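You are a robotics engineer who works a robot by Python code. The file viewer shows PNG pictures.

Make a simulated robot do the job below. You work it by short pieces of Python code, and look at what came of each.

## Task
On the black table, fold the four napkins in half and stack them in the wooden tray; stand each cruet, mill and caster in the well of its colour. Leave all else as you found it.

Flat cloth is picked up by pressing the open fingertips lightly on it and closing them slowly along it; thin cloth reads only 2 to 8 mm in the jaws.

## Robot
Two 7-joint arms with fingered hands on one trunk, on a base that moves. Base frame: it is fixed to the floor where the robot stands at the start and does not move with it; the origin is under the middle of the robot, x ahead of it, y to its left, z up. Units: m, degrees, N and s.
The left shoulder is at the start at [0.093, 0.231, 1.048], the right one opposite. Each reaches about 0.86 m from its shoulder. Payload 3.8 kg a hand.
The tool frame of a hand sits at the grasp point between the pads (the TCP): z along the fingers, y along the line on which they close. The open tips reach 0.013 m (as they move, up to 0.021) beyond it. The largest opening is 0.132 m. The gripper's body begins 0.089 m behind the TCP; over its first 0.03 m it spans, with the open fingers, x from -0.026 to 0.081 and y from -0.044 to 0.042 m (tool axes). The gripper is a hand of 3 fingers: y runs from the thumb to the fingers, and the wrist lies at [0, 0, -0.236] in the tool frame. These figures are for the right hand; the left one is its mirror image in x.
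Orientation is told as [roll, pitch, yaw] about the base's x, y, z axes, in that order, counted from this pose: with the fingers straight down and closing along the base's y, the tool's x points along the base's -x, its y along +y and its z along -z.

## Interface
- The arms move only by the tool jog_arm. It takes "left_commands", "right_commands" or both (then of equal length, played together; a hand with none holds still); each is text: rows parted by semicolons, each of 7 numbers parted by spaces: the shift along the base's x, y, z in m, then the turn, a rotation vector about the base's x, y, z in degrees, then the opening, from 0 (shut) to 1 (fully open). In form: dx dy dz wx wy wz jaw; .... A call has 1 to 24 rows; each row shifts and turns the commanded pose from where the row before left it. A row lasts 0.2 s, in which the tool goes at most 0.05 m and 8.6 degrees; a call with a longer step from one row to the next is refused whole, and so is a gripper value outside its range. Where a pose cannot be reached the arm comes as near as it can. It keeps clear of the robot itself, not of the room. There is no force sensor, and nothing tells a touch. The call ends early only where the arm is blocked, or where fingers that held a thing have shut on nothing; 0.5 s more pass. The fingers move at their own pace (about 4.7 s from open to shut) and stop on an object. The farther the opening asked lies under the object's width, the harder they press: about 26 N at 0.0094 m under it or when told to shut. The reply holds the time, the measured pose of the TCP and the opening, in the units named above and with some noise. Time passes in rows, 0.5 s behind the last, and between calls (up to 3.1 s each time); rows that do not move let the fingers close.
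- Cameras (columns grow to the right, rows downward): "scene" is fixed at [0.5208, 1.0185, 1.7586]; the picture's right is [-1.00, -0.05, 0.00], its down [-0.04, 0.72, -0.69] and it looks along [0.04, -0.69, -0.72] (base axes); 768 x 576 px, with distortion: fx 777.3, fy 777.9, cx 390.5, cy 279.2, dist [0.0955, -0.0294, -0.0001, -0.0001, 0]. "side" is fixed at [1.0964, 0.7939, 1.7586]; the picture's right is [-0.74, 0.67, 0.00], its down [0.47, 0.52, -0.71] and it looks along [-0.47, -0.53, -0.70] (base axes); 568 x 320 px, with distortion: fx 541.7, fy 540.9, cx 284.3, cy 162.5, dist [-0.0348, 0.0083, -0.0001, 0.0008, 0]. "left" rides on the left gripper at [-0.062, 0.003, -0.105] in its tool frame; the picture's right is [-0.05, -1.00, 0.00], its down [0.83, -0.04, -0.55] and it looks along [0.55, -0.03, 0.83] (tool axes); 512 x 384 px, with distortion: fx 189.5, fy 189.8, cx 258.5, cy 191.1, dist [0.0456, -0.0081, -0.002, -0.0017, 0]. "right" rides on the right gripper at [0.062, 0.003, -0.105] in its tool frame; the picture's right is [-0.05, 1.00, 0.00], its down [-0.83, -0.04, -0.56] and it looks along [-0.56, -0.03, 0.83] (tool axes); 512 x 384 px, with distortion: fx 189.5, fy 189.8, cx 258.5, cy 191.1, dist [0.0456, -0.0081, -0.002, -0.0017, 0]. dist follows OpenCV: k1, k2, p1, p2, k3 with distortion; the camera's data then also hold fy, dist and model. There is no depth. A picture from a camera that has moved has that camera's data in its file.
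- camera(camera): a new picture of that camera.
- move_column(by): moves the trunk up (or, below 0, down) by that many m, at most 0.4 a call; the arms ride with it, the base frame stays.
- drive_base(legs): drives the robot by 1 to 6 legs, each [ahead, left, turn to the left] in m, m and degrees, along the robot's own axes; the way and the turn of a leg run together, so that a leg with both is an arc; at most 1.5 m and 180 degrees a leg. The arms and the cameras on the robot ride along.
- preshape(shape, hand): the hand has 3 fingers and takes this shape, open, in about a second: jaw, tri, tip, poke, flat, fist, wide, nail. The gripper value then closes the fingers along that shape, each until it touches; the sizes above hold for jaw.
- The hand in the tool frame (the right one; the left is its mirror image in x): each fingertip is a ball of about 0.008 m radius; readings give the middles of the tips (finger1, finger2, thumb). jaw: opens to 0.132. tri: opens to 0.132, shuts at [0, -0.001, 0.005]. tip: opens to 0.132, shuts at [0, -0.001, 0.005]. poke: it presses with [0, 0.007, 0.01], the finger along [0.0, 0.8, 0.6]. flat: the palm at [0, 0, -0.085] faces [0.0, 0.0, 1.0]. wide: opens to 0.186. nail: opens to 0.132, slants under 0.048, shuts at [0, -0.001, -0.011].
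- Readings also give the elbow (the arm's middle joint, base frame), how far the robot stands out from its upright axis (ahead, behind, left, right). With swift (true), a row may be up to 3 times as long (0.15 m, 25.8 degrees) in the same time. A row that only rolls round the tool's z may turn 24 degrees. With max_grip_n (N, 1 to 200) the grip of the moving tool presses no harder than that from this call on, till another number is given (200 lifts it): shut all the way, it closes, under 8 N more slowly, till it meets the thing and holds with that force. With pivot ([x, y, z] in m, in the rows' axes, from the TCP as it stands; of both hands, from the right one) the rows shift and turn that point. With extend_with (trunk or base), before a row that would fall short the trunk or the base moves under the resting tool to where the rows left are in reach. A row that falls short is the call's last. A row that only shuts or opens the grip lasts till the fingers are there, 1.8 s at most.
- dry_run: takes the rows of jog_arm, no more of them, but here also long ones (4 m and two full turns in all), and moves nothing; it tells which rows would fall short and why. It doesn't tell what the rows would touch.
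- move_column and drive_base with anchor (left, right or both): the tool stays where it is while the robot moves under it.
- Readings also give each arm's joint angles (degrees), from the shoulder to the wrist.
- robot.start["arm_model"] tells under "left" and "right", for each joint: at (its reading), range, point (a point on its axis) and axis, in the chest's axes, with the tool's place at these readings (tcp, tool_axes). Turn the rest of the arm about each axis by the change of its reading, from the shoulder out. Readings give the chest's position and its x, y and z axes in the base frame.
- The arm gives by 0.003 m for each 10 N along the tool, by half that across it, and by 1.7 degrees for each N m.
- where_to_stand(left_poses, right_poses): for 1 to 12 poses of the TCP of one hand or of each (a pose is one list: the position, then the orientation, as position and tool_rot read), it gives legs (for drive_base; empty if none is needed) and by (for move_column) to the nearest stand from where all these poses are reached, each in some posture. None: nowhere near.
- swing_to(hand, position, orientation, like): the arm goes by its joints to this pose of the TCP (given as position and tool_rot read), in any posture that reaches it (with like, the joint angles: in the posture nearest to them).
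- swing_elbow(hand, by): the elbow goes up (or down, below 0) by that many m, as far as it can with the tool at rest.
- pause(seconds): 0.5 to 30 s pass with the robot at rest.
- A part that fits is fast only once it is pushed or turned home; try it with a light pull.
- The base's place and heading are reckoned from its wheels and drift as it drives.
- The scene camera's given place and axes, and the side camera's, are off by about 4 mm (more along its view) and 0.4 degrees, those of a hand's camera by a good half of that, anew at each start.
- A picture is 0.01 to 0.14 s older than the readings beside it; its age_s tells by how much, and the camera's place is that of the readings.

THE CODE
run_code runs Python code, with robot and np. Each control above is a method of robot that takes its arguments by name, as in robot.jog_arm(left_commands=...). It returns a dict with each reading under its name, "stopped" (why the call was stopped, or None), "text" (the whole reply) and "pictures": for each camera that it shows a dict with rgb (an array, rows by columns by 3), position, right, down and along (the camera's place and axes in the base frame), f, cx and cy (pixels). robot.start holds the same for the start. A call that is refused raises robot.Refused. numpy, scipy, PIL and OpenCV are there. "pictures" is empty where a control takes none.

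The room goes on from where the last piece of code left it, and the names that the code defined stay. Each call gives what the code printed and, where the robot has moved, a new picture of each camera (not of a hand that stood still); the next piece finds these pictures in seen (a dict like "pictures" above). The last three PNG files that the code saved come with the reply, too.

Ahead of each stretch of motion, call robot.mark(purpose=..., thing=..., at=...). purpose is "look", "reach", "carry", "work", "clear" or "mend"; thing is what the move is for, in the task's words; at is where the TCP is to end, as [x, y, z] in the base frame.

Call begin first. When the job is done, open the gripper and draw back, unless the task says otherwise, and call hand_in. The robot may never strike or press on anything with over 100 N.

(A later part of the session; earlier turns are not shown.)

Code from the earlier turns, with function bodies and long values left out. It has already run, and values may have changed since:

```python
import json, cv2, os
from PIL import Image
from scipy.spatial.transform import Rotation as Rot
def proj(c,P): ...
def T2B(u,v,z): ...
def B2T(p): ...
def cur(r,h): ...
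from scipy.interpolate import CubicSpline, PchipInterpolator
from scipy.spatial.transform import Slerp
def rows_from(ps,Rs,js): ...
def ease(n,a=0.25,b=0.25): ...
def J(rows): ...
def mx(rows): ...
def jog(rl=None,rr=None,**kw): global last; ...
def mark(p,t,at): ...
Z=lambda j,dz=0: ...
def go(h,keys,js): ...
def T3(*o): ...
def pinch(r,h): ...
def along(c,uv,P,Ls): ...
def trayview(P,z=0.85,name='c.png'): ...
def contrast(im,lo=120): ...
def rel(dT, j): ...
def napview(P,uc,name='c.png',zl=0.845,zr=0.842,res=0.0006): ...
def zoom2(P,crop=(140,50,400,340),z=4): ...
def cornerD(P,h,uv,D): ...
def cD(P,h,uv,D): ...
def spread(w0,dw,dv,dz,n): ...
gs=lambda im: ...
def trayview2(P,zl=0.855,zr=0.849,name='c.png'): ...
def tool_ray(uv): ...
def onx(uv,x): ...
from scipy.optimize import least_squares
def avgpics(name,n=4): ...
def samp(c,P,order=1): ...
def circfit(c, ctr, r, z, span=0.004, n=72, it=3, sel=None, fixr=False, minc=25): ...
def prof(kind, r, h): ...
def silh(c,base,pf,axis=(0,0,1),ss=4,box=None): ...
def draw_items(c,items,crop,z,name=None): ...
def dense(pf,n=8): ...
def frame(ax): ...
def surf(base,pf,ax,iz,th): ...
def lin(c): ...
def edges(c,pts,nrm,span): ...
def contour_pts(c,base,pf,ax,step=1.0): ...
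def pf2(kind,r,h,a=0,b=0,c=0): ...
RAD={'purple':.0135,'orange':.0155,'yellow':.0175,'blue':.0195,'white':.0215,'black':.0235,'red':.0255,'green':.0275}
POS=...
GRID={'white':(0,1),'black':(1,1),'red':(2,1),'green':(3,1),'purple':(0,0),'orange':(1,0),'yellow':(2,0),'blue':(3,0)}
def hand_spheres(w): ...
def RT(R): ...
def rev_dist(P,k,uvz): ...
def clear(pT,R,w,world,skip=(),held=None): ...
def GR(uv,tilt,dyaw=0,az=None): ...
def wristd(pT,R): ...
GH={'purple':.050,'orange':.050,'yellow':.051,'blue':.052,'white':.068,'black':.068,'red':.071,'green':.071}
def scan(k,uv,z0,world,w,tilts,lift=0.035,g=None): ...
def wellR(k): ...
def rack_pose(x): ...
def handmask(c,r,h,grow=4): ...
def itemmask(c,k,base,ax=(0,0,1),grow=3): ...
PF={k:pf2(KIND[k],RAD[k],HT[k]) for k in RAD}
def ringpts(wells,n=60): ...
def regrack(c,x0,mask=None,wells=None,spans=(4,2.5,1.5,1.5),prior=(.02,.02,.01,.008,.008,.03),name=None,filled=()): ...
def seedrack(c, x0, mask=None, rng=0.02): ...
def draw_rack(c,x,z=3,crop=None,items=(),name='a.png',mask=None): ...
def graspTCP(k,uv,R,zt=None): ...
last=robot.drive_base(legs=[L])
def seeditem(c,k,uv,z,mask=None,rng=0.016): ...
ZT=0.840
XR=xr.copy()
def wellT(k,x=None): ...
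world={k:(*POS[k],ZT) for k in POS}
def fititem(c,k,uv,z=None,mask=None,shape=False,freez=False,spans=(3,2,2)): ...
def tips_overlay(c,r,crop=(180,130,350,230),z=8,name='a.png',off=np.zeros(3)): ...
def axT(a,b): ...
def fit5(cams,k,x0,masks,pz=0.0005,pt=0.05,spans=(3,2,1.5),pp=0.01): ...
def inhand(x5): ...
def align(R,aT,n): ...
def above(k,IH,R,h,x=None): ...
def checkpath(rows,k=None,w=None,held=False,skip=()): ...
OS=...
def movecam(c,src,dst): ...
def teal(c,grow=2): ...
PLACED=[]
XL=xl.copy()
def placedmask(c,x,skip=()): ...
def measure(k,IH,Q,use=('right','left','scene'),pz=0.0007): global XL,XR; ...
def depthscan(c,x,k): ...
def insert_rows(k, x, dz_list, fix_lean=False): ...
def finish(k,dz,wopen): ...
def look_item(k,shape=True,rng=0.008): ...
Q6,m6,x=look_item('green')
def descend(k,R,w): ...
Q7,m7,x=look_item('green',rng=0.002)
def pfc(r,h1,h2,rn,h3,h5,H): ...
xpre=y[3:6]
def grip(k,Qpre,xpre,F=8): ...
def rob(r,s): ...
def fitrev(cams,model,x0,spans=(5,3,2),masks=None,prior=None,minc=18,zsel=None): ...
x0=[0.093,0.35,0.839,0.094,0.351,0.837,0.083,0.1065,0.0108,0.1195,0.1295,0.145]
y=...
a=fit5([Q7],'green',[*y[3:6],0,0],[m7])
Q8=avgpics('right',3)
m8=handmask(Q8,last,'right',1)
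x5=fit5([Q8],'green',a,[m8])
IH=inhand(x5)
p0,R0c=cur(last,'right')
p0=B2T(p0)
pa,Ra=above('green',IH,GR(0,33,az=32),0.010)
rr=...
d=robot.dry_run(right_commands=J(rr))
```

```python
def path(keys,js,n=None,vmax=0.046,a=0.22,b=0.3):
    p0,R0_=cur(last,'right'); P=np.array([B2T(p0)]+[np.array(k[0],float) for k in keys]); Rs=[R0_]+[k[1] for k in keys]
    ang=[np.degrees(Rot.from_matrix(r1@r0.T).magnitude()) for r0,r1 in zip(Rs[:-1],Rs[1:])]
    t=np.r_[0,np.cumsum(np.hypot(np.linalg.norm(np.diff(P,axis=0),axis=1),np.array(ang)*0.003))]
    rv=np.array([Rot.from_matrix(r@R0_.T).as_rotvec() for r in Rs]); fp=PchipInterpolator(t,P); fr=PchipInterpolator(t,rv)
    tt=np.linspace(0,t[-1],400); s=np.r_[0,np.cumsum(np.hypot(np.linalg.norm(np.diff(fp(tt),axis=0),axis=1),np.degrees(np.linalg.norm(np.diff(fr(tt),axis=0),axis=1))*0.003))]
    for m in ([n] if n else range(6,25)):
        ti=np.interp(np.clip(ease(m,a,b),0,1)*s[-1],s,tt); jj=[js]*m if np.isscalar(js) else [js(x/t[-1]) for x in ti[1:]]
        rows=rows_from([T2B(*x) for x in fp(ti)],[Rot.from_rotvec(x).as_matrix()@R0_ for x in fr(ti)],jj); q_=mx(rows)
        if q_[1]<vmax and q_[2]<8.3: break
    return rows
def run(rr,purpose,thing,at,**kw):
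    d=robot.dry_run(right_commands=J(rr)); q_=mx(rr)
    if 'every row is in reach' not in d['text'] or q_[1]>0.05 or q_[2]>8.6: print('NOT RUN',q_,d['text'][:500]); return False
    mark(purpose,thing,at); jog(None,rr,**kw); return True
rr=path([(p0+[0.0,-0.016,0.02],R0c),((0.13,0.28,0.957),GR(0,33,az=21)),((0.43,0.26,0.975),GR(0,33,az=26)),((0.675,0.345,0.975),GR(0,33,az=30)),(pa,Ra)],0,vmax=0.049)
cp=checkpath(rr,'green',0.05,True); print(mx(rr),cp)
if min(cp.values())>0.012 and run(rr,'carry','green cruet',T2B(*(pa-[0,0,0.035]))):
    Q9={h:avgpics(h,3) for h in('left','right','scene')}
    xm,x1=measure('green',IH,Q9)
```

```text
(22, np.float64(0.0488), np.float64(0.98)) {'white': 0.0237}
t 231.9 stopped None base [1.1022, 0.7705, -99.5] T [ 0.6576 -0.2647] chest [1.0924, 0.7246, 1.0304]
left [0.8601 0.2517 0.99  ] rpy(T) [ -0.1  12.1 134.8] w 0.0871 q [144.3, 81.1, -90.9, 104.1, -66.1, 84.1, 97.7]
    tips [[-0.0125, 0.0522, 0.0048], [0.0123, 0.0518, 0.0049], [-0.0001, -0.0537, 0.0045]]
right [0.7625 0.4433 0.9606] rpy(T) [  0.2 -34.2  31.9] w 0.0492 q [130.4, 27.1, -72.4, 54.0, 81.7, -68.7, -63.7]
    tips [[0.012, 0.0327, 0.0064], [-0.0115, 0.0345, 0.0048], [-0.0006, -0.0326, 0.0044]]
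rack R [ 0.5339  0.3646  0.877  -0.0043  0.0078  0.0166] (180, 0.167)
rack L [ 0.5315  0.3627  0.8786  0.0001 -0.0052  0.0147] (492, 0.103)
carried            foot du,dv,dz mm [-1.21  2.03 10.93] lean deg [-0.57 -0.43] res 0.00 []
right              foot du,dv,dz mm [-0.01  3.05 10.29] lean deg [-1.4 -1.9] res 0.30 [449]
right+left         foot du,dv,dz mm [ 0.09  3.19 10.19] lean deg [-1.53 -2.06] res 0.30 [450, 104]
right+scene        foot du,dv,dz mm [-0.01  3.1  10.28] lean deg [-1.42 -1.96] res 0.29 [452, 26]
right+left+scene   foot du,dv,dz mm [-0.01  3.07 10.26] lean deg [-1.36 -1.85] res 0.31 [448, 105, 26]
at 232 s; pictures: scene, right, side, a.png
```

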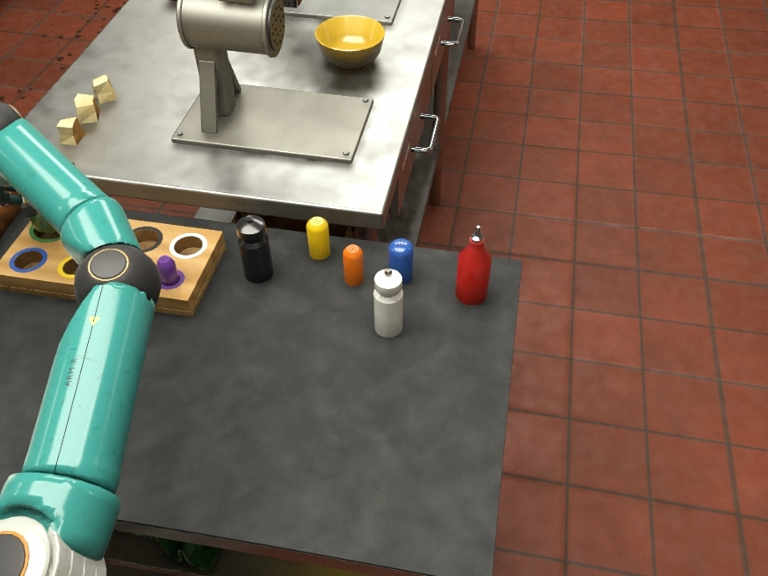

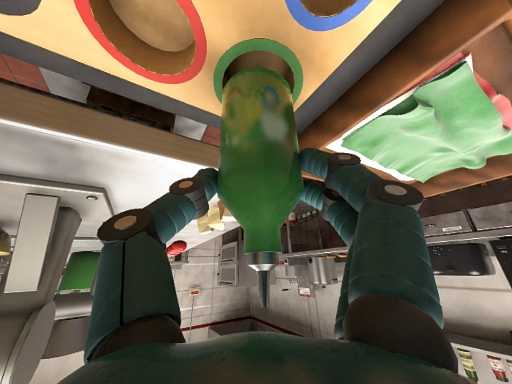

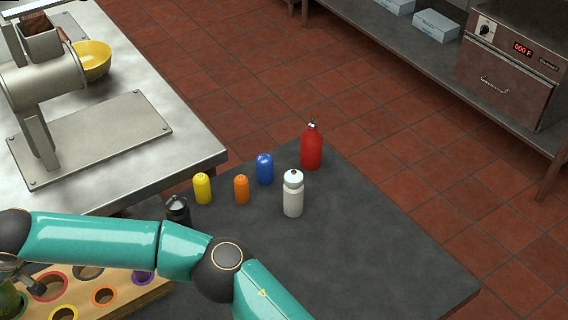

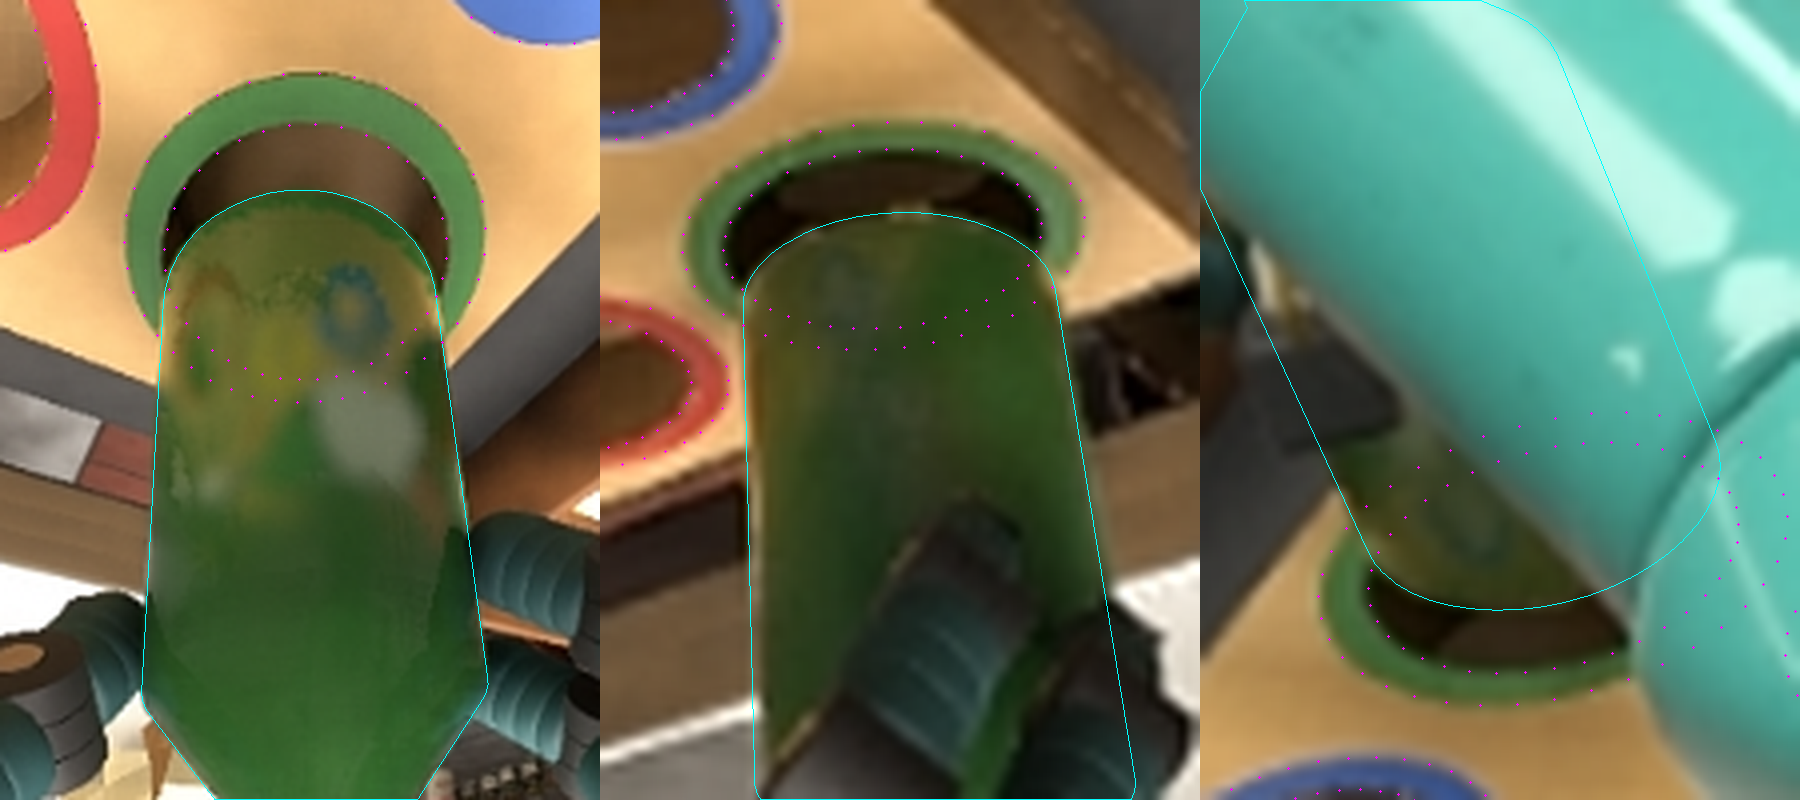

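```python
HC={'purple':.055,'orange':.055,'yellow':.055,'blue':.056,'white':.074,'black':.074,'red':.079,'green':.079}
def refine(k,x1,Q,use=('right','left','scene'),show=True):
    ref=rack_pose(XR); c=Q['right']; cl=Q['left']
    C={'right':c,'left':movecam(cl,rack_pose(XL),ref),'scene':movecam(Q['scene'],OS,ref)}
    M={'right':handmask(c,last,'right',1),'left':handmask(cl,last,'left',2)|handmask(C['left'],last,'right',2),'scene':handmask(C['scene'],last,'right',1)|teal(C['scene'],3)}
    for n in('left','scene'):
        for kk in PLACED:
            b=ref[0]+ref[1]@wellR(kk)
            if np.linalg.norm(b-C[n]['position'])<np.linalg.norm(ref[0]+ref[1]@wellR(k)-C[n]['position']): M[n]=M[n]|itemmask(C[n],kk,b-[0,0,0.0255],(0,0,1),2)
    r=RAD[k]; out={}
    for sub in(('right','left'),use):
        def mod(x): return [(T2B(*x[:3]),[(r-0.001+x[5+2*i],0),(r+x[5+2*i],0.001),(r+x[6+2*i],HC[k])],axT(x[3],x[4])) for i in range(len(sub))]
        x=fitrev([C[n] for n in sub],mod,np.r_[x1,np.zeros(2*len(sub))],spans=(2,1.5,1.5),masks=[M[n] for n in sub],prior=[.01,.01,.002,.05,.05]+[.0003,.0008]*len(sub),zsel=lambda z:z<HC[k]-0.002)
        d=ref[1].T@(T2B(*x[:3])-ref[0])-wellR(k); t=ref[1].T@axT(*x[3:5]); print('%-18s foot mm'%'+'.join(sub),np.round(d*1000,2),'lean',np.round(np.degrees(t[:2]),2),'dr',np.round(x[5:]*1000,2),'res %.2f'%fitrev.res,[len(o[0]) for o in fitrev.obs])
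    x=x[:5]
    if show:
        ims=[]
        for n,z,h in(('right',4,(75,100)),('left',10,(30,40)),('scene',10,(30,40))):
            uv=proj(C[n],T2B(*x[:3])+[0,0,0.02])[0].round().astype(int); H,Wd=C[n]['rgb'].shape[:2]; u0=int(np.clip(uv[0]-h[0],0,Wd-2*h[0]));v0=int(np.clip(uv[1]-h[1],0,H-2*h[1]))
            ims.append(draw_rack(C[n],XR,z,(u0,v0,u0+2*h[0],v0+2*h[1]),[(T2B(*x[:3]),PF[k],axT(*x[3:]))],None))
        Image.fromarray(np.hstack(ims)).save('a.png')
    return x
xm=refine('green',x1,Q9)
```

```text
right+left         foot mm [-0.19  3.52  9.84] lean [-0.39 -1.75] dr [ 0.14  0.62 -0.04 -0.54] res 0.25 [215, 100]
right+left+scene   foot mm [-0.26  3.41  9.91] lean [-0.29 -1.62] dr [ 0.11  0.61 -0.04 -0.58  0.01  0.  ] res 0.25 [213, 99, 23]
at 232 s; pictures: a.png
```

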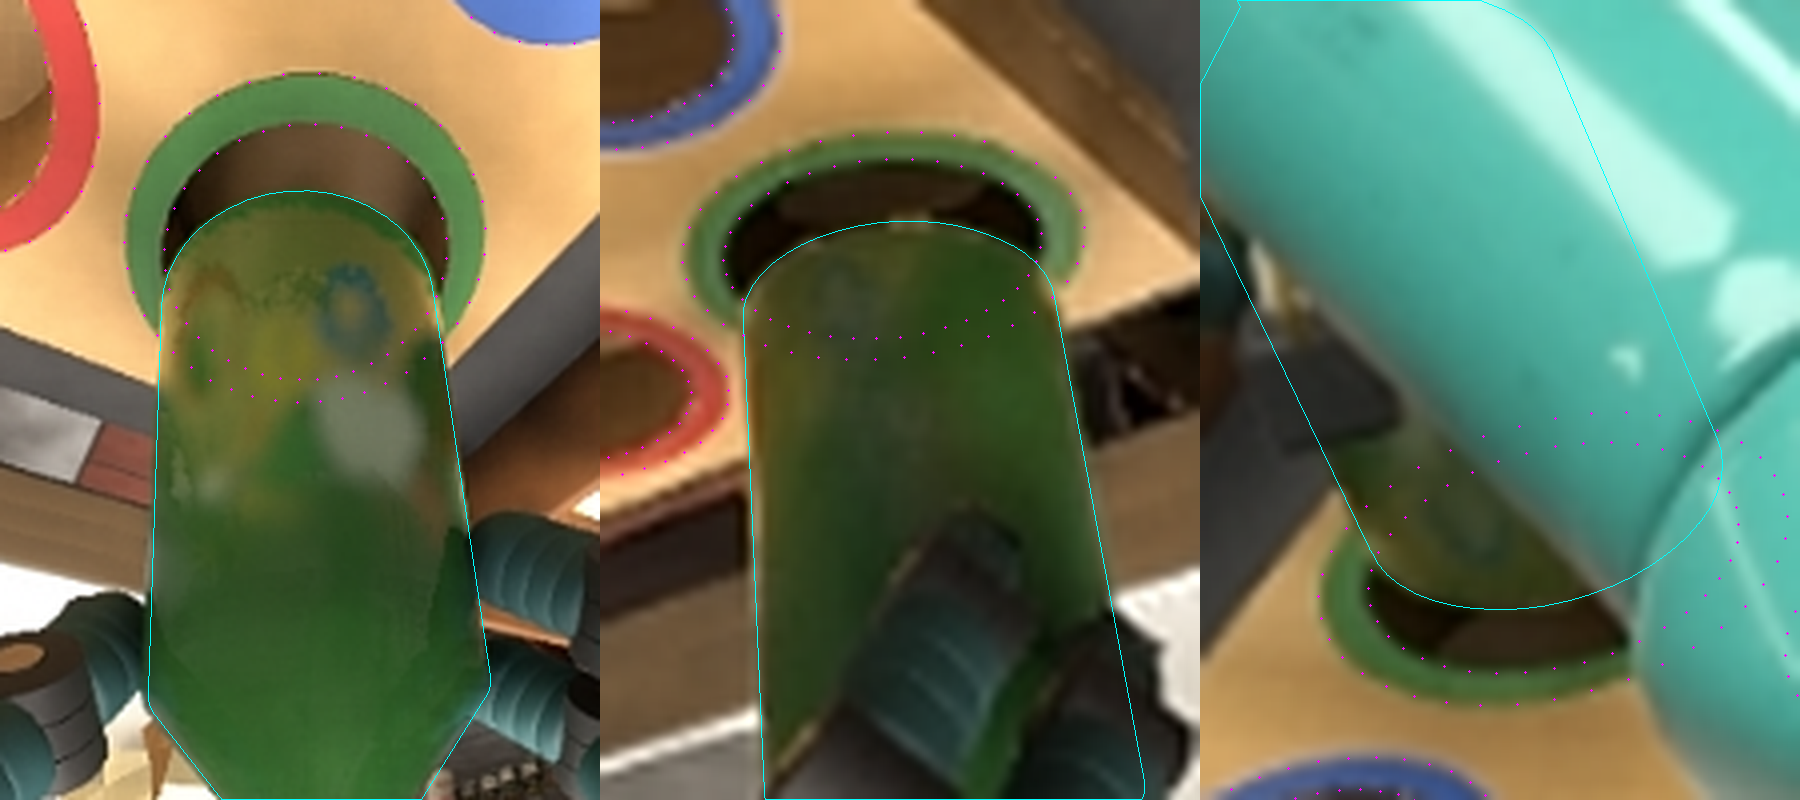

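```python
def shift_in_hand(k,Qa,Qb):
    # image shift of the held item's upper part between two right-camera pictures (px)
    p,R=cur(last,'right'); b=p+R@IH[0]; a=R@IH[1]; m=itemmask(Qb,k,b,a,0)&~handmask(Qb,last,'right',0)
    row=int(proj(Qb,b+a*(GH[k]-0.005))[0,1]); m[:row]=False
    m=cv2.dilate(m.astype('u1'),np.ones((3,3),'u1'))
    g=lambda c: cv2.cvtColor(c['rgb'],cv2.COLOR_RGB2GRAY).astype('f4')
    Wm=np.eye(2,3,dtype='f4')
    try: cc,Wm=cv2.findTransformECC(g(Qa),g(Qb),Wm,cv2.MOTION_TRANSLATION,(3,60,1e-4),m,3)
    except cv2.error: return np.array([9,9.]),0
    return Wm[:,2],cc
def enter(k,x,Qa,fix=True):
    o,A=rack_pose(XR); h0=(A.T@(T2B(*x[:3])-o))[2]
    rr=insert_rows(k,x,[h0-0.002,max(h0-0.005,0.004),0.002,-0.001,-0.0045,-0.009],fix); pb=np.array(last['right_position'])
    want=sum(np.array(s.split()[:3],float) for s in rr); jog(None,rr); lag=B2T(last['right_position'])-B2T(pb+want)
    c=avgpics('right',2); sh,cc=shift_in_hand(k,Qa,c); print('lag mm',np.round(lag*1000,1),'shift px',np.round(sh,2),round(cc,3))
    Image.fromarray(np.hstack([draw_items(q_,[],(180,30,340,330),4) for q_ in(Qa,c)])).save('b.png')
    return abs(lag[2])<0.0015 and np.abs(sh).max()<2.0
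xa=(xm+x1)/2; xa[:3]=xm[:3]*0.7+x1[:3]*0.3; xa[3:]=xm[3:]*0.7+x1[3:]*0.3
ok=enter('green',xa,Q9['right']); print(ok)
```

```text
t 233.4 stopped None base [1.1023, 0.7705, -99.5] T [ 0.6577 -0.2648] chest [1.0924, 0.7246, 1.0304]
left [0.8602 0.2517 0.99  ] rpy(T) [ -0.1  12.1 134.8] w 0.0871 q [144.3, 81.2, -90.9, 104.1, -66.1, 84.1, 97.7]
    tips [[-0.0125, 0.0522, 0.0048], [0.0123, 0.0518, 0.0049], [-0.0001, -0.0537, 0.0045]]
right [0.7632 0.4428 0.942 ] rpy(T) [  0.3 -32.4  31.8] w 0.0492 q [129.2, 25.7, -72.5, 52.3, 81.8, -69.0, -64.5]
    tips [[0.012, 0.0327, 0.0064], [-0.0115, 0.0345, 0.0048], [-0.0006, -0.0326, 0.0044]]
lag mm [-0.2  0.5  0.2] shift px [ 0.14 -0.3 ] 0.893
True
at 233 s; pictures: scene, right, side, b.png
```

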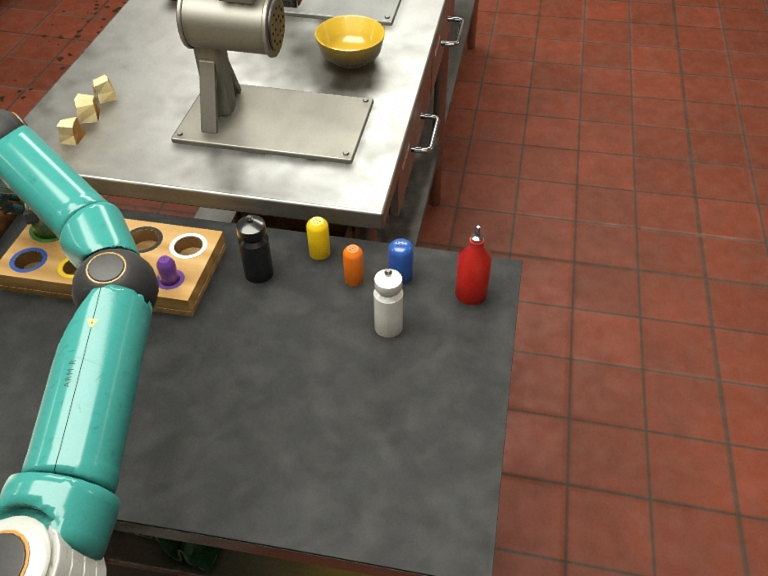

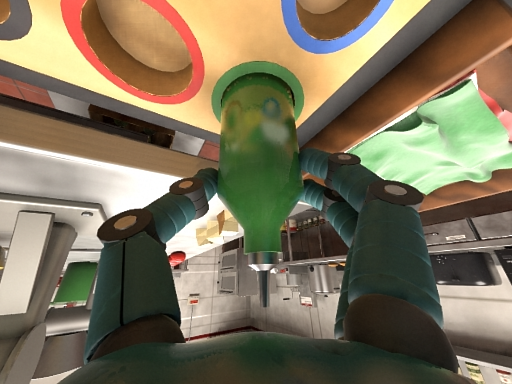

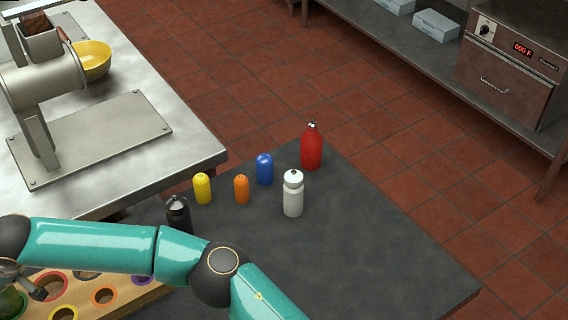

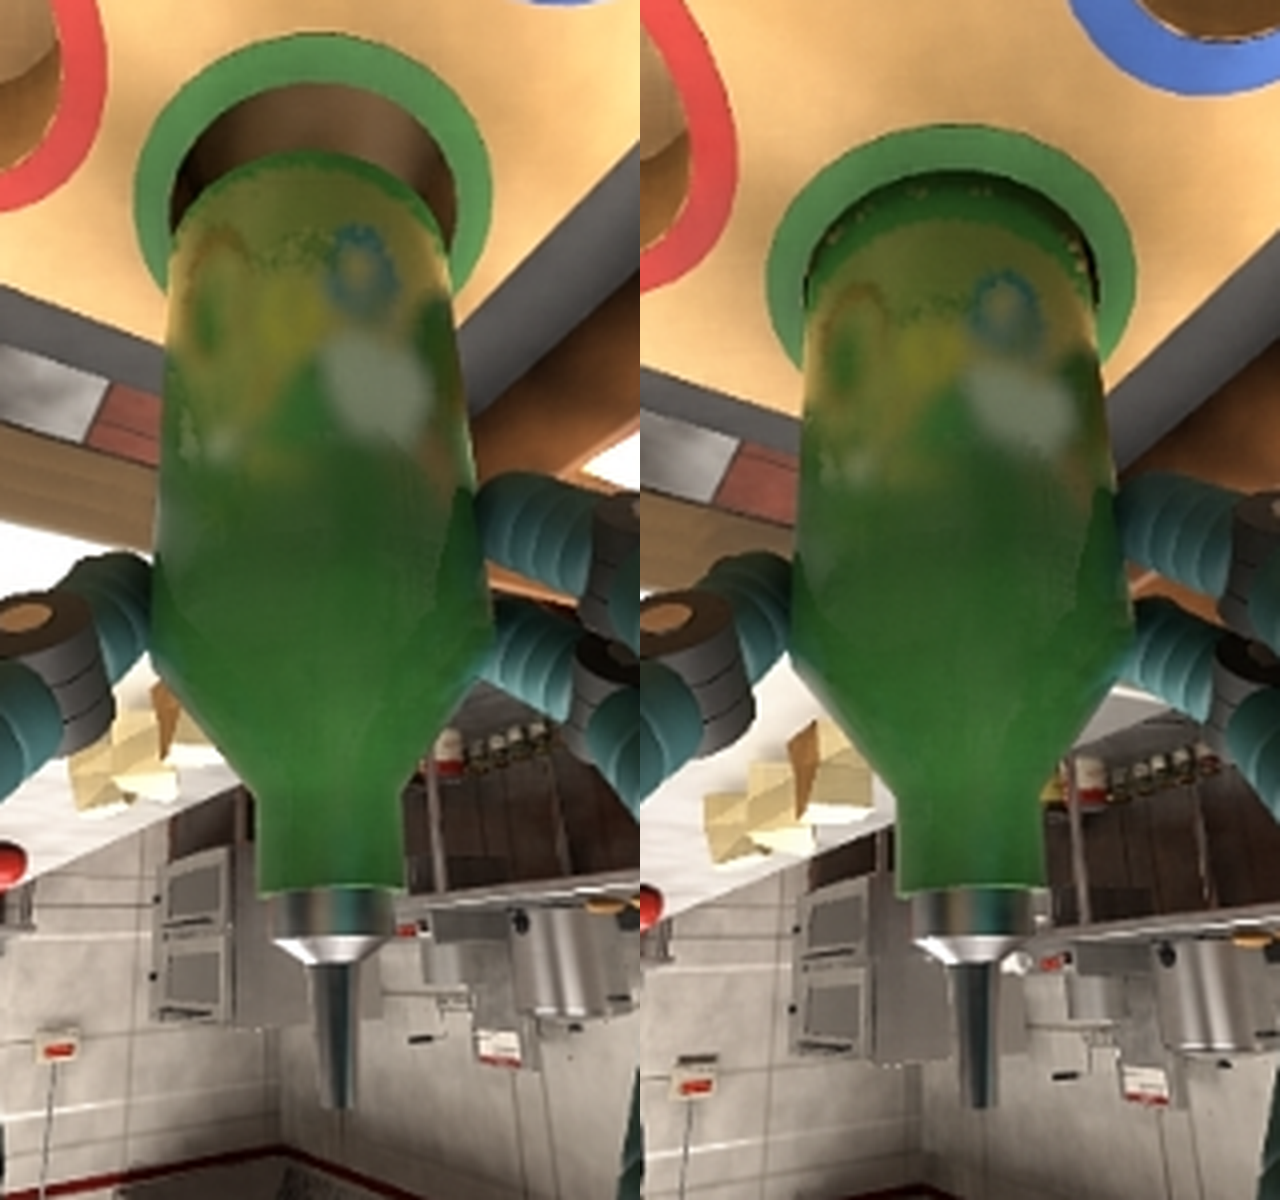

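```python
finish('green',-0.0163,0.070)
def to_hover(k,az,tilt,via,wopen,back=0.075,ret=0.075):
    R=GR(0,tilt,az=az); hp=graspTCP(k,POS[k],R)-RT(R)[:,2]*back; p0,R0c=cur(last,'right'); p0=B2T(p0); w=2*RAD[k]+0.018
    d=-RT(R0c)[:,2]
    keys=[(p0+d*ret*0.5,R0c),(p0+d*ret,R0c)]
    sl=Slerp([0,1],Rot.from_matrix([R0c,R]))
    keys+=[(v,sl([(i+1)/(len(via)+0.6)]).as_matrix()[0]) for i,v in enumerate(via)]+[(hp,R)]
    rr=path(keys,lambda s:(wopen+(w-wopen)*np.clip((s-0.3)/0.4,0,1))/0.132,vmax=0.049)
    print(hp,mx(rr),checkpath(rr),'wd',wristd(hp,R)); return rr,R,w
k='red'; rr,Rg,wg=to_hover(k,-17,35,[(0.62,0.355,1.015),(0.40,0.335,1.02),(0.19,0.36,1.015)],0.070)
```

```text
t 234.2 stopped None base [1.1023, 0.7705, -99.5] T [ 0.6577 -0.2648] chest [1.0925, 0.7249, 1.0311]
left [0.8602 0.2517 0.9899] rpy(T) [ -0.1  12.1 134.8] w 0.0871 q [144.2, 81.2, -91.0, 104.2, -66.1, 84.0, 97.7]
    tips [[-0.0125, 0.0522, 0.0048], [0.0123, 0.0518, 0.0049], [-0.0001, -0.0537, 0.0045]]
right [0.7635 0.4426 0.9263] rpy(T) [  0.3 -32.5  31.8] w 0.0492 q [128.4, 26.1, -74.8, 53.8, 82.4, -66.8, -63.3]
    tips [[0.012, 0.0327, 0.0064], [-0.0115, 0.0345, 0.0048], [-0.0006, -0.0326, 0.0044]]
set down [0.7635 0.4426 0.9263]
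t 235.4 stopped None base [1.1023, 0.7705, -99.5] T [ 0.6577 -0.2648] chest [1.0926, 0.725, 1.0311]
left [0.8602 0.2515 0.9901] rpy(T) [ -0.1  12.1 134.8] w 0.0871 q [144.2, 81.2, -91.0, 104.2, -66.1, 84.0, 97.7]
    tips [[-0.0125, 0.0522, 0.0048], [0.0123, 0.0518, 0.0049], [-0.0001, -0.0537, 0.0045]]
right [0.7636 0.4423 0.9263] rpy(T) [  0.3 -32.5  31.8] w 0.0694 q [128.4, 26.1, -74.8, 53.7, 82.4, -66.8, -63.3]
    tips [[0.0118, 0.0431, 0.0063], [-0.012, 0.0427, 0.0053], [-0.0008, -0.0439, 0.0039]]
[0.0764 0.403  0.9741] (22, np.float64(0.0479), np.float64(5.37)) {'white': 0.0252, 'green': 0.0075} wd 0.5558060570567707
at 235 s; pictures: scene, right, side
```

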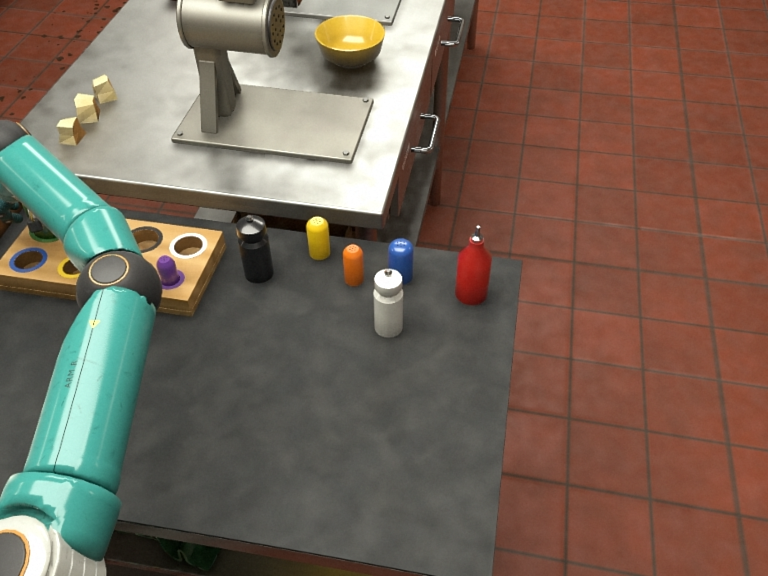

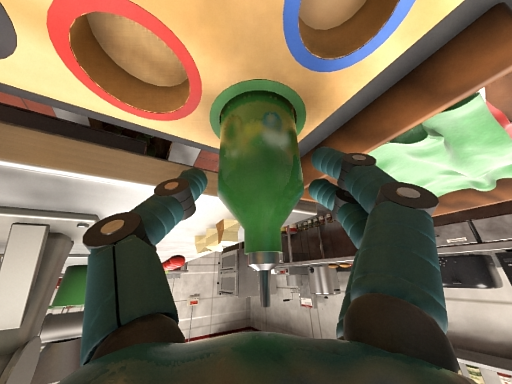

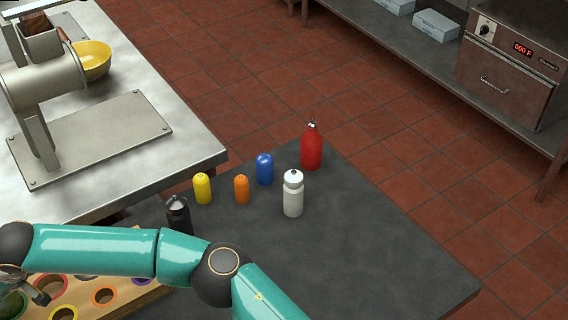

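```python
def fitbody(c,k,uv,m,z=None):
    # position with the known outline; table height is allowed to shift a little
    return fitrev([c],lambda x:[(T2B(*x[:3]),PF[k],(0,0,1))],[*uv,z or ZT],spans=(4,2.5,2),masks=[m],prior=[.01,.01,.001])
PF['red']=pfc(0.0255,0.083,0.105,0.0101,0.118,0.129,0.1435)
if run(rr,'reach','red cruet',T2B(*graspTCP(k,POS[k],Rg))):
    Qh=avgpics('right',3); mh=handmask(Qh,last,'right',2); uv=seeditem(Qh,k,POS[k],ZT,mh,0.008)
    y=fitrev([Qh],lambda y:[(T2B(*y[:3]),pfc(0.0255,*y[3:]),(0,0,1))],[*uv,0.839,0.083,0.105,0.0101,0.118,0.129,0.1435],spans=(4,3,2,2),masks=[mh],prior=[.01,.01,.002]+[.003]*6); print(np.round(y,4),fitrev.res)
    PF[k]=pfc(0.0255,*y[3:]); draw_items(Qh,[(T2B(*y[:3]),PF[k])],(140,30,380,335),4,'a.png'); xh=y[:3]
    POS[k]=tuple(y[:2]); world[k]=(*y[:2],ZT)
    rr=descend(k,Rg,wg)
```

```text
t 240.1 stopped None base [1.1023, 0.7705, -99.5] T [ 0.6577 -0.2648] chest [1.0927, 0.7247, 1.0295]
left [0.8601 0.2515 0.9901] rpy(T) [ -0.2  12.1 134.8] w 0.0871 q [144.4, 81.2, -90.9, 104.1, -66.1, 84.2, 97.7]
    tips [[-0.0125, 0.0522, 0.0048], [0.0123, 0.0518, 0.0049], [-0.0001, -0.0537, 0.0045]]
right [0.0752 0.4026 0.9733] rpy(T) [  0.5 -34.6 -17.1] w 0.0696 q [115.5, 93.4, -74.6, 64.3, 89.8, -67.3, -72.8]
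    tips [[0.0118, 0.0431, 0.0063], [-0.012, 0.0427, 0.0053], [-0.0008, -0.0439, 0.0039]]
[0.0624 0.4516 0.8387 0.081  0.1042 0.0102 0.119  0.1304 0.145 ] 0.23312949635175464
{'white': 0.0202, 'red': 0.0089}
at 240 s; pictures: scene, right, side, a.png
```

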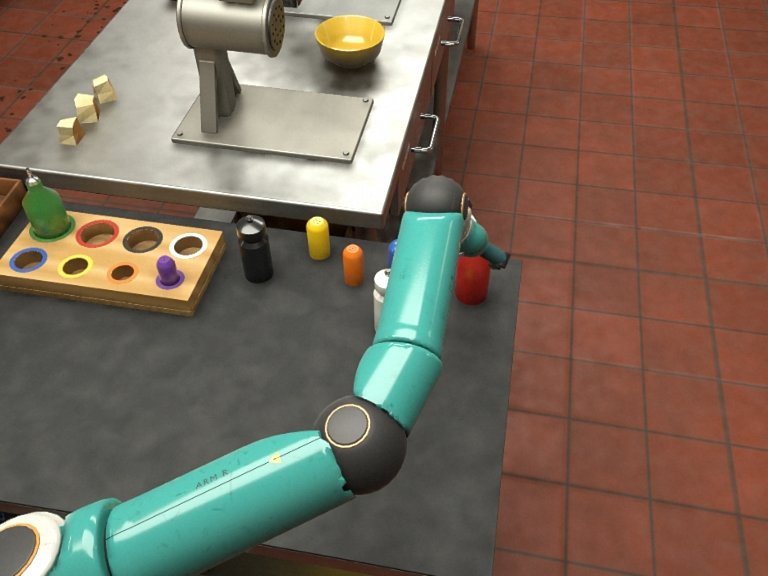

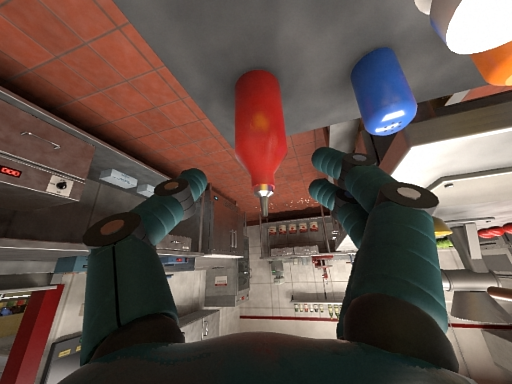

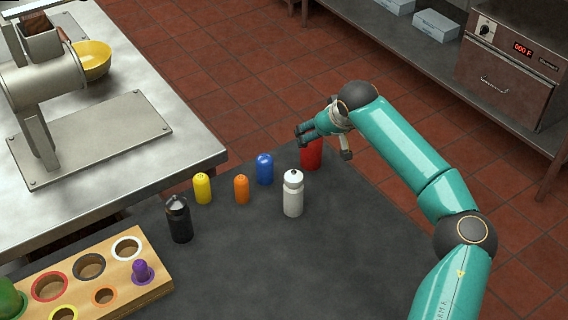

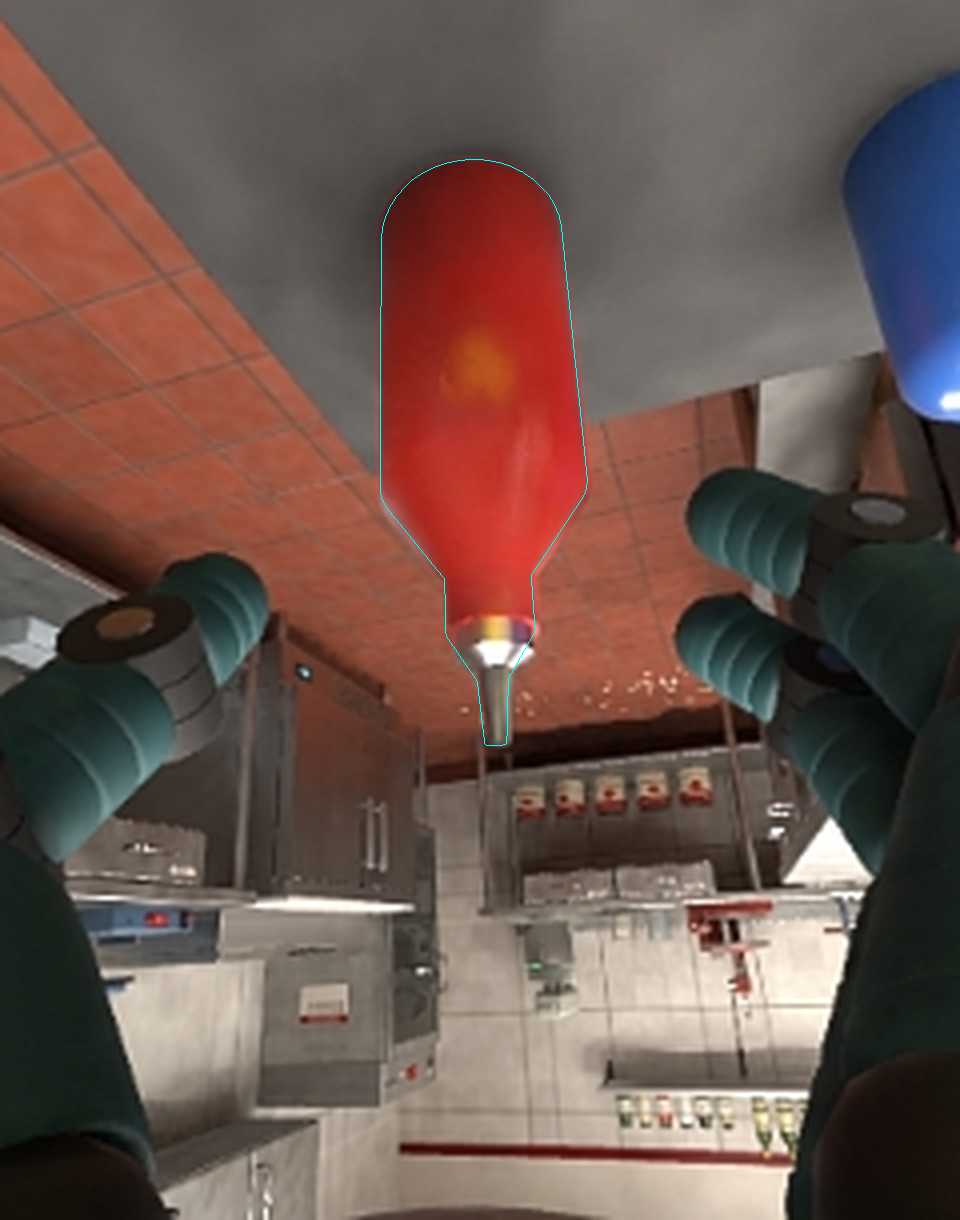

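```python
def pick(k,R,w,F,rr=None):
    global IH
    rr=rr or descend(k,R,w); jog(None,rr)
    c=avgpics('right',3); m=handmask(c,last,'right',1); xp=fitbody(c,k,POS[k],m,0.839); p,Rm_=cur(last,'right')
    off=Rm_.T@(T2B(xp[0],xp[1],ZT+GH[k])-p); print('seen',np.round(xp,4),'axis in tool frame',np.round(off,4),round(fitrev.res,2))
    if abs(off[0])>0.004 or abs(off[1]-0.0006)>0.0025:
        draw_items(c,[(T2B(*xp),PF[k])],(170,40,350,335),4,'a.png'); print('NOT CENTRED'); return None
    a=fit5([c],k,[*xp,0,0],[m]); jog(None,[Z(0)],max_grip_n=F)
    c2=avgpics('right',3); m=handmask(c2,last,'right',1); x5=fit5([c2],k,a,[m]); print('pre ',np.round(a,4),'\npost',np.round(x5,4),round(fitrev.res,2))
    draw_items(c2,[(T2B(*x5[:3]),PF[k],axT(*x5[3:]))],(170,40,350,335),4,'a.png')
    y=x5.copy(); y[3:]-=a[3:]; IH=inhand(y); return x5
x5=pick('red',Rg,wg,10,rr)
WP={kk:tuple(wellT(kk)[:2]) for kk in GRID}
print('        '+' '.join('%4d '%a for a in range(-50,61,10))); scan('red',WP['red'],0.8515,world,2*RAD['red']+0.008,(35,))
```

```text
t 241.6 stopped None base [1.1023, 0.7705, -99.5] T [ 0.6577 -0.2648] chest [1.0927, 0.7247, 1.0294]
left [0.8602 0.2515 0.9901] rpy(T) [ -0.2  12.1 134.8] w 0.0871 q [144.4, 81.2, -90.9, 104.1, -66.1, 84.2, 97.7]
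    tips [[-0.0125, 0.0522, 0.0048], [0.0123, 0.0518, 0.0049], [-0.0001, -0.0537, 0.0045]]
right [0.0639 0.4493 0.9124] rpy(T) [ -0.2 -35.4 -17. ] w 0.0696 q [109.4, 83.5, -74.5, 50.3, 90.6, -59.5, -78.0]
    tips [[0.0118, 0.0431, 0.0063], [-0.012, 0.0427, 0.0053], [-0.0008, -0.0439, 0.0039]]
seen [0.0642 0.4501 0.8396] axis in tool frame [0.0015 0.0005 0.0031] 0.36
t 243.3 stopped None base [1.1022, 0.7705, -99.5] T [ 0.6576 -0.2647] chest [1.0927, 0.7247, 1.0294]
left [0.8601 0.2515 0.9901] rpy(T) [ -0.1  12.1 134.8] w 0.0871 q [144.4, 81.2, -90.9, 104.1, -66.1, 84.2, 97.7]
    tips [[-0.0125, 0.0522, 0.0048], [0.0123, 0.0518, 0.0049], [-0.0001, -0.0537, 0.0045]]
right [0.0635 0.449  0.9124] rpy(T) [ -0.2 -35.4 -17.1] w 0.0461 q [109.4, 83.6, -74.5, 50.4, 90.6, -59.5, -78.0]
    tips [[0.0116, 0.0327, 0.0047], [-0.012, 0.0313, 0.0051], [0.0, -0.0311, 0.0042]]
pre  [0.0637 0.4495 0.8396 0.0037 0.0255] 
post [0.0631 0.4498 0.8391 0.0034 0.0203] 0.17
         -50   -40   -30   -20   -10     0    10    20    30    40    50    60 
   t 35   -8*   -8*   -9    -8    -5     0     0     1     5     8    14    20
at 243 s; pictures: scene, right, side, a.png
```

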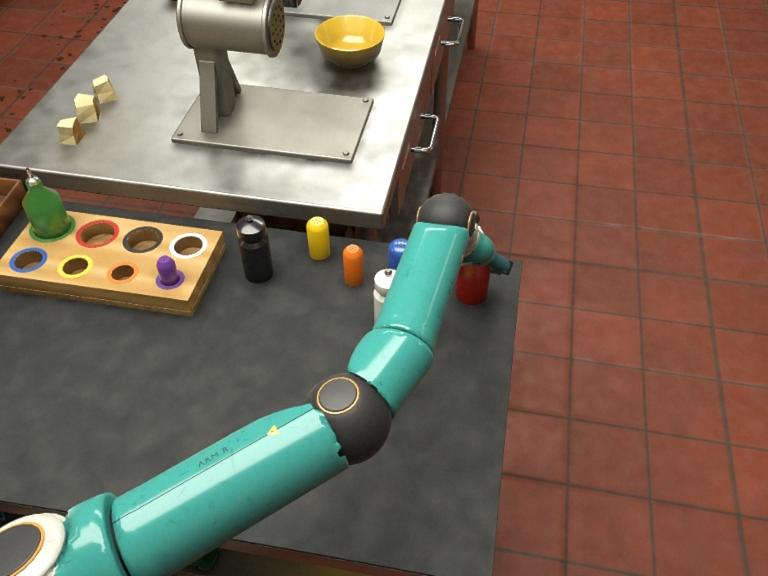

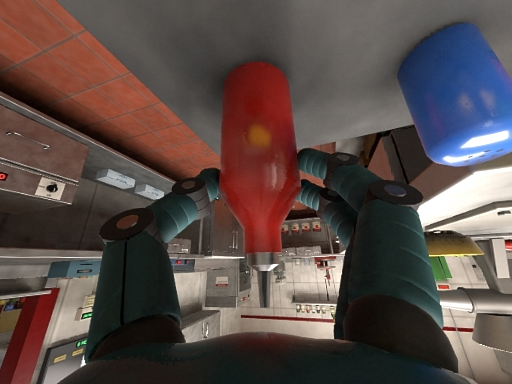

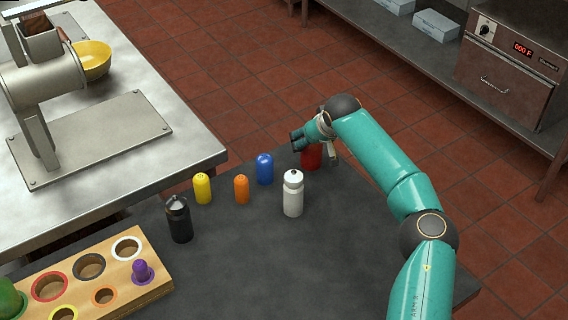

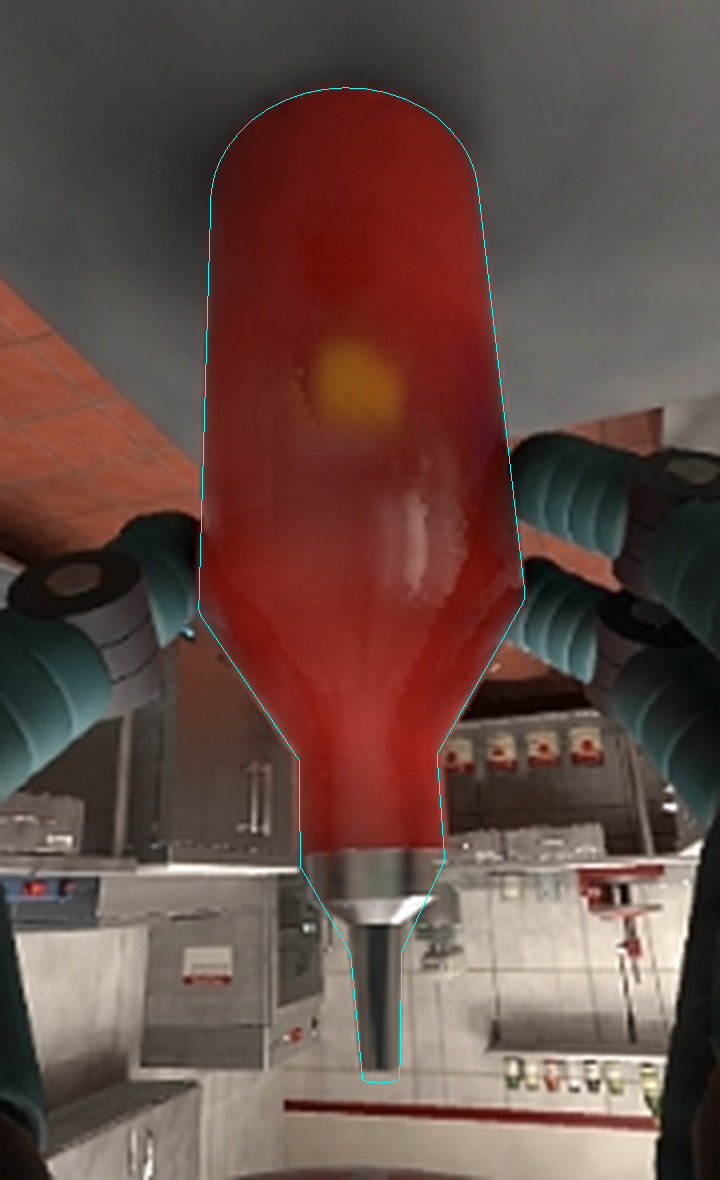

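```python
def above(k,IH,R,h,x=None):
    o,A=rack_pose(XR if x is None else x); n=np.array([0,0,1.]); R=align(R,IH[1],n); return B2T(o+A@wellR(k)+n*h-R@IH[0]),R
def carry(k,via,tilt,az,h=0.010):
    p0,R0c=cur(last,'right'); p0=B2T(p0); pa,Ra=above(k,IH,GR(0,tilt,az=az),h); sl=Slerp([0,1],Rot.from_matrix([R0c,Ra]))
    keys=[(np.array(v[:3]) if len(v)==4 else p0+v[:3],sl([v[3] if len(v)==4 else 0]).as_matrix()[0]) for v in via]+[(pa,Ra)]
    rr=path(keys,0,vmax=0.047,b=0.35); cp=checkpath(rr,k,last['right_grip_width']+0.003,True); print(pa,mx(rr),cp,'wd',round(wristd(pa,Ra),3)); return rr,pa,cp
def survey(k):
    Q={h:avgpics(h,3) for h in('left','right','scene')}; xm,x1=measure(k,IH,Q,use=('right','left')); return Q,xm,x1,refine(k,x1,Q)
rr,pa,cp=carry('red',[(0.002,-0.008,0.035),(0.095,0.43,0.995,0.08),(0.20,0.425,1.012,0.25),(0.33,0.375,1.012,0.5),(0.45,0.345,1.012,0.7),(0.57,0.37,1.008,0.9),(0.66,0.43,0.985,1.0)],35,50)
if min(cp.values())>0.010 and run(rr,'carry','red cruet',T2B(*(pa-[0,0,0.035]))):
    Q,xm,x1,xf=survey('red')
```

```text
[0.6884 0.4447 0.9588] (23, np.float64(0.045), np.float64(5.37)) {'purple': 0.0127, 'orange': 0.0285, 'blue': 0.0241, 'white': 0.0193, 'black': 0.0376, 'green': 0.0256} wd 0.561
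t 248.4 stopped None base [1.1023, 0.7705, -99.5] T [ 0.6577 -0.2648] chest [1.0927, 0.7248, 1.0313]
left [0.8603 0.2517 0.9898] rpy(T) [ -0.1  12.1 134.8] w 0.0871 q [144.1, 81.2, -91.0, 104.2, -66.2, 83.9, 97.6]
    tips [[-0.0125, 0.0522, 0.0048], [0.0123, 0.0518, 0.0049], [-0.0001, -0.0537, 0.0045]]
right [0.6883 0.4451 0.9594] rpy(T) [ -0.1 -35.1  50. ] w 0.0456 q [126.1, 41.1, -72.1, 61.8, 96.0, -64.8, -90.2]
    tips [[0.0116, 0.0327, 0.0047], [-0.012, 0.0313, 0.0051], [0.0, -0.0311, 0.0042]]
rack R [ 0.5342  0.365   0.8766 -0.0078  0.0083  0.0139] (291, 0.203)
rack L [ 0.5314  0.3628  0.8781 -0.0002 -0.0051  0.0146] (424, 0.107)
carried            foot du,dv,dz mm [-0.51  0.12 11.39] lean deg [-0.58 -0.29] res 0.00 []
right              foot du,dv,dz mm [-0.45  0.6  11.26] lean deg [ 0.09 -0.58] res 0.28 [434]
right+left         foot du,dv,dz mm [-0.57  0.5  11.06] lean deg [0.79 0.  ] res 0.31 [453, 141]
right+scene        foot du,dv,dz mm [-0.38  0.67 11.15] lean deg [-0.04 -0.69] res 0.34 [436, 49]
right+left         foot du,dv,dz mm [-0.57  0.5  11.06] lean deg [0.79 0.  ] res 0.31 [453, 141]
right+left         foot mm [-0.33  0.96 10.76] lean [ 0.96 -0.79] dr [ 0.16 -0.28  0.12 -0.13] res 0.25 [222, 89]
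right+left+scene   foot mm [ 0.22  1.34 10.1 ] lean [ 0.46 -1.12] dr [ 0.19 -0.22  0.07 -0.01  0.12  0.03] res 0.25 [222, 89, 53]
at 248 s; pictures: scene, right, side, a.png
```

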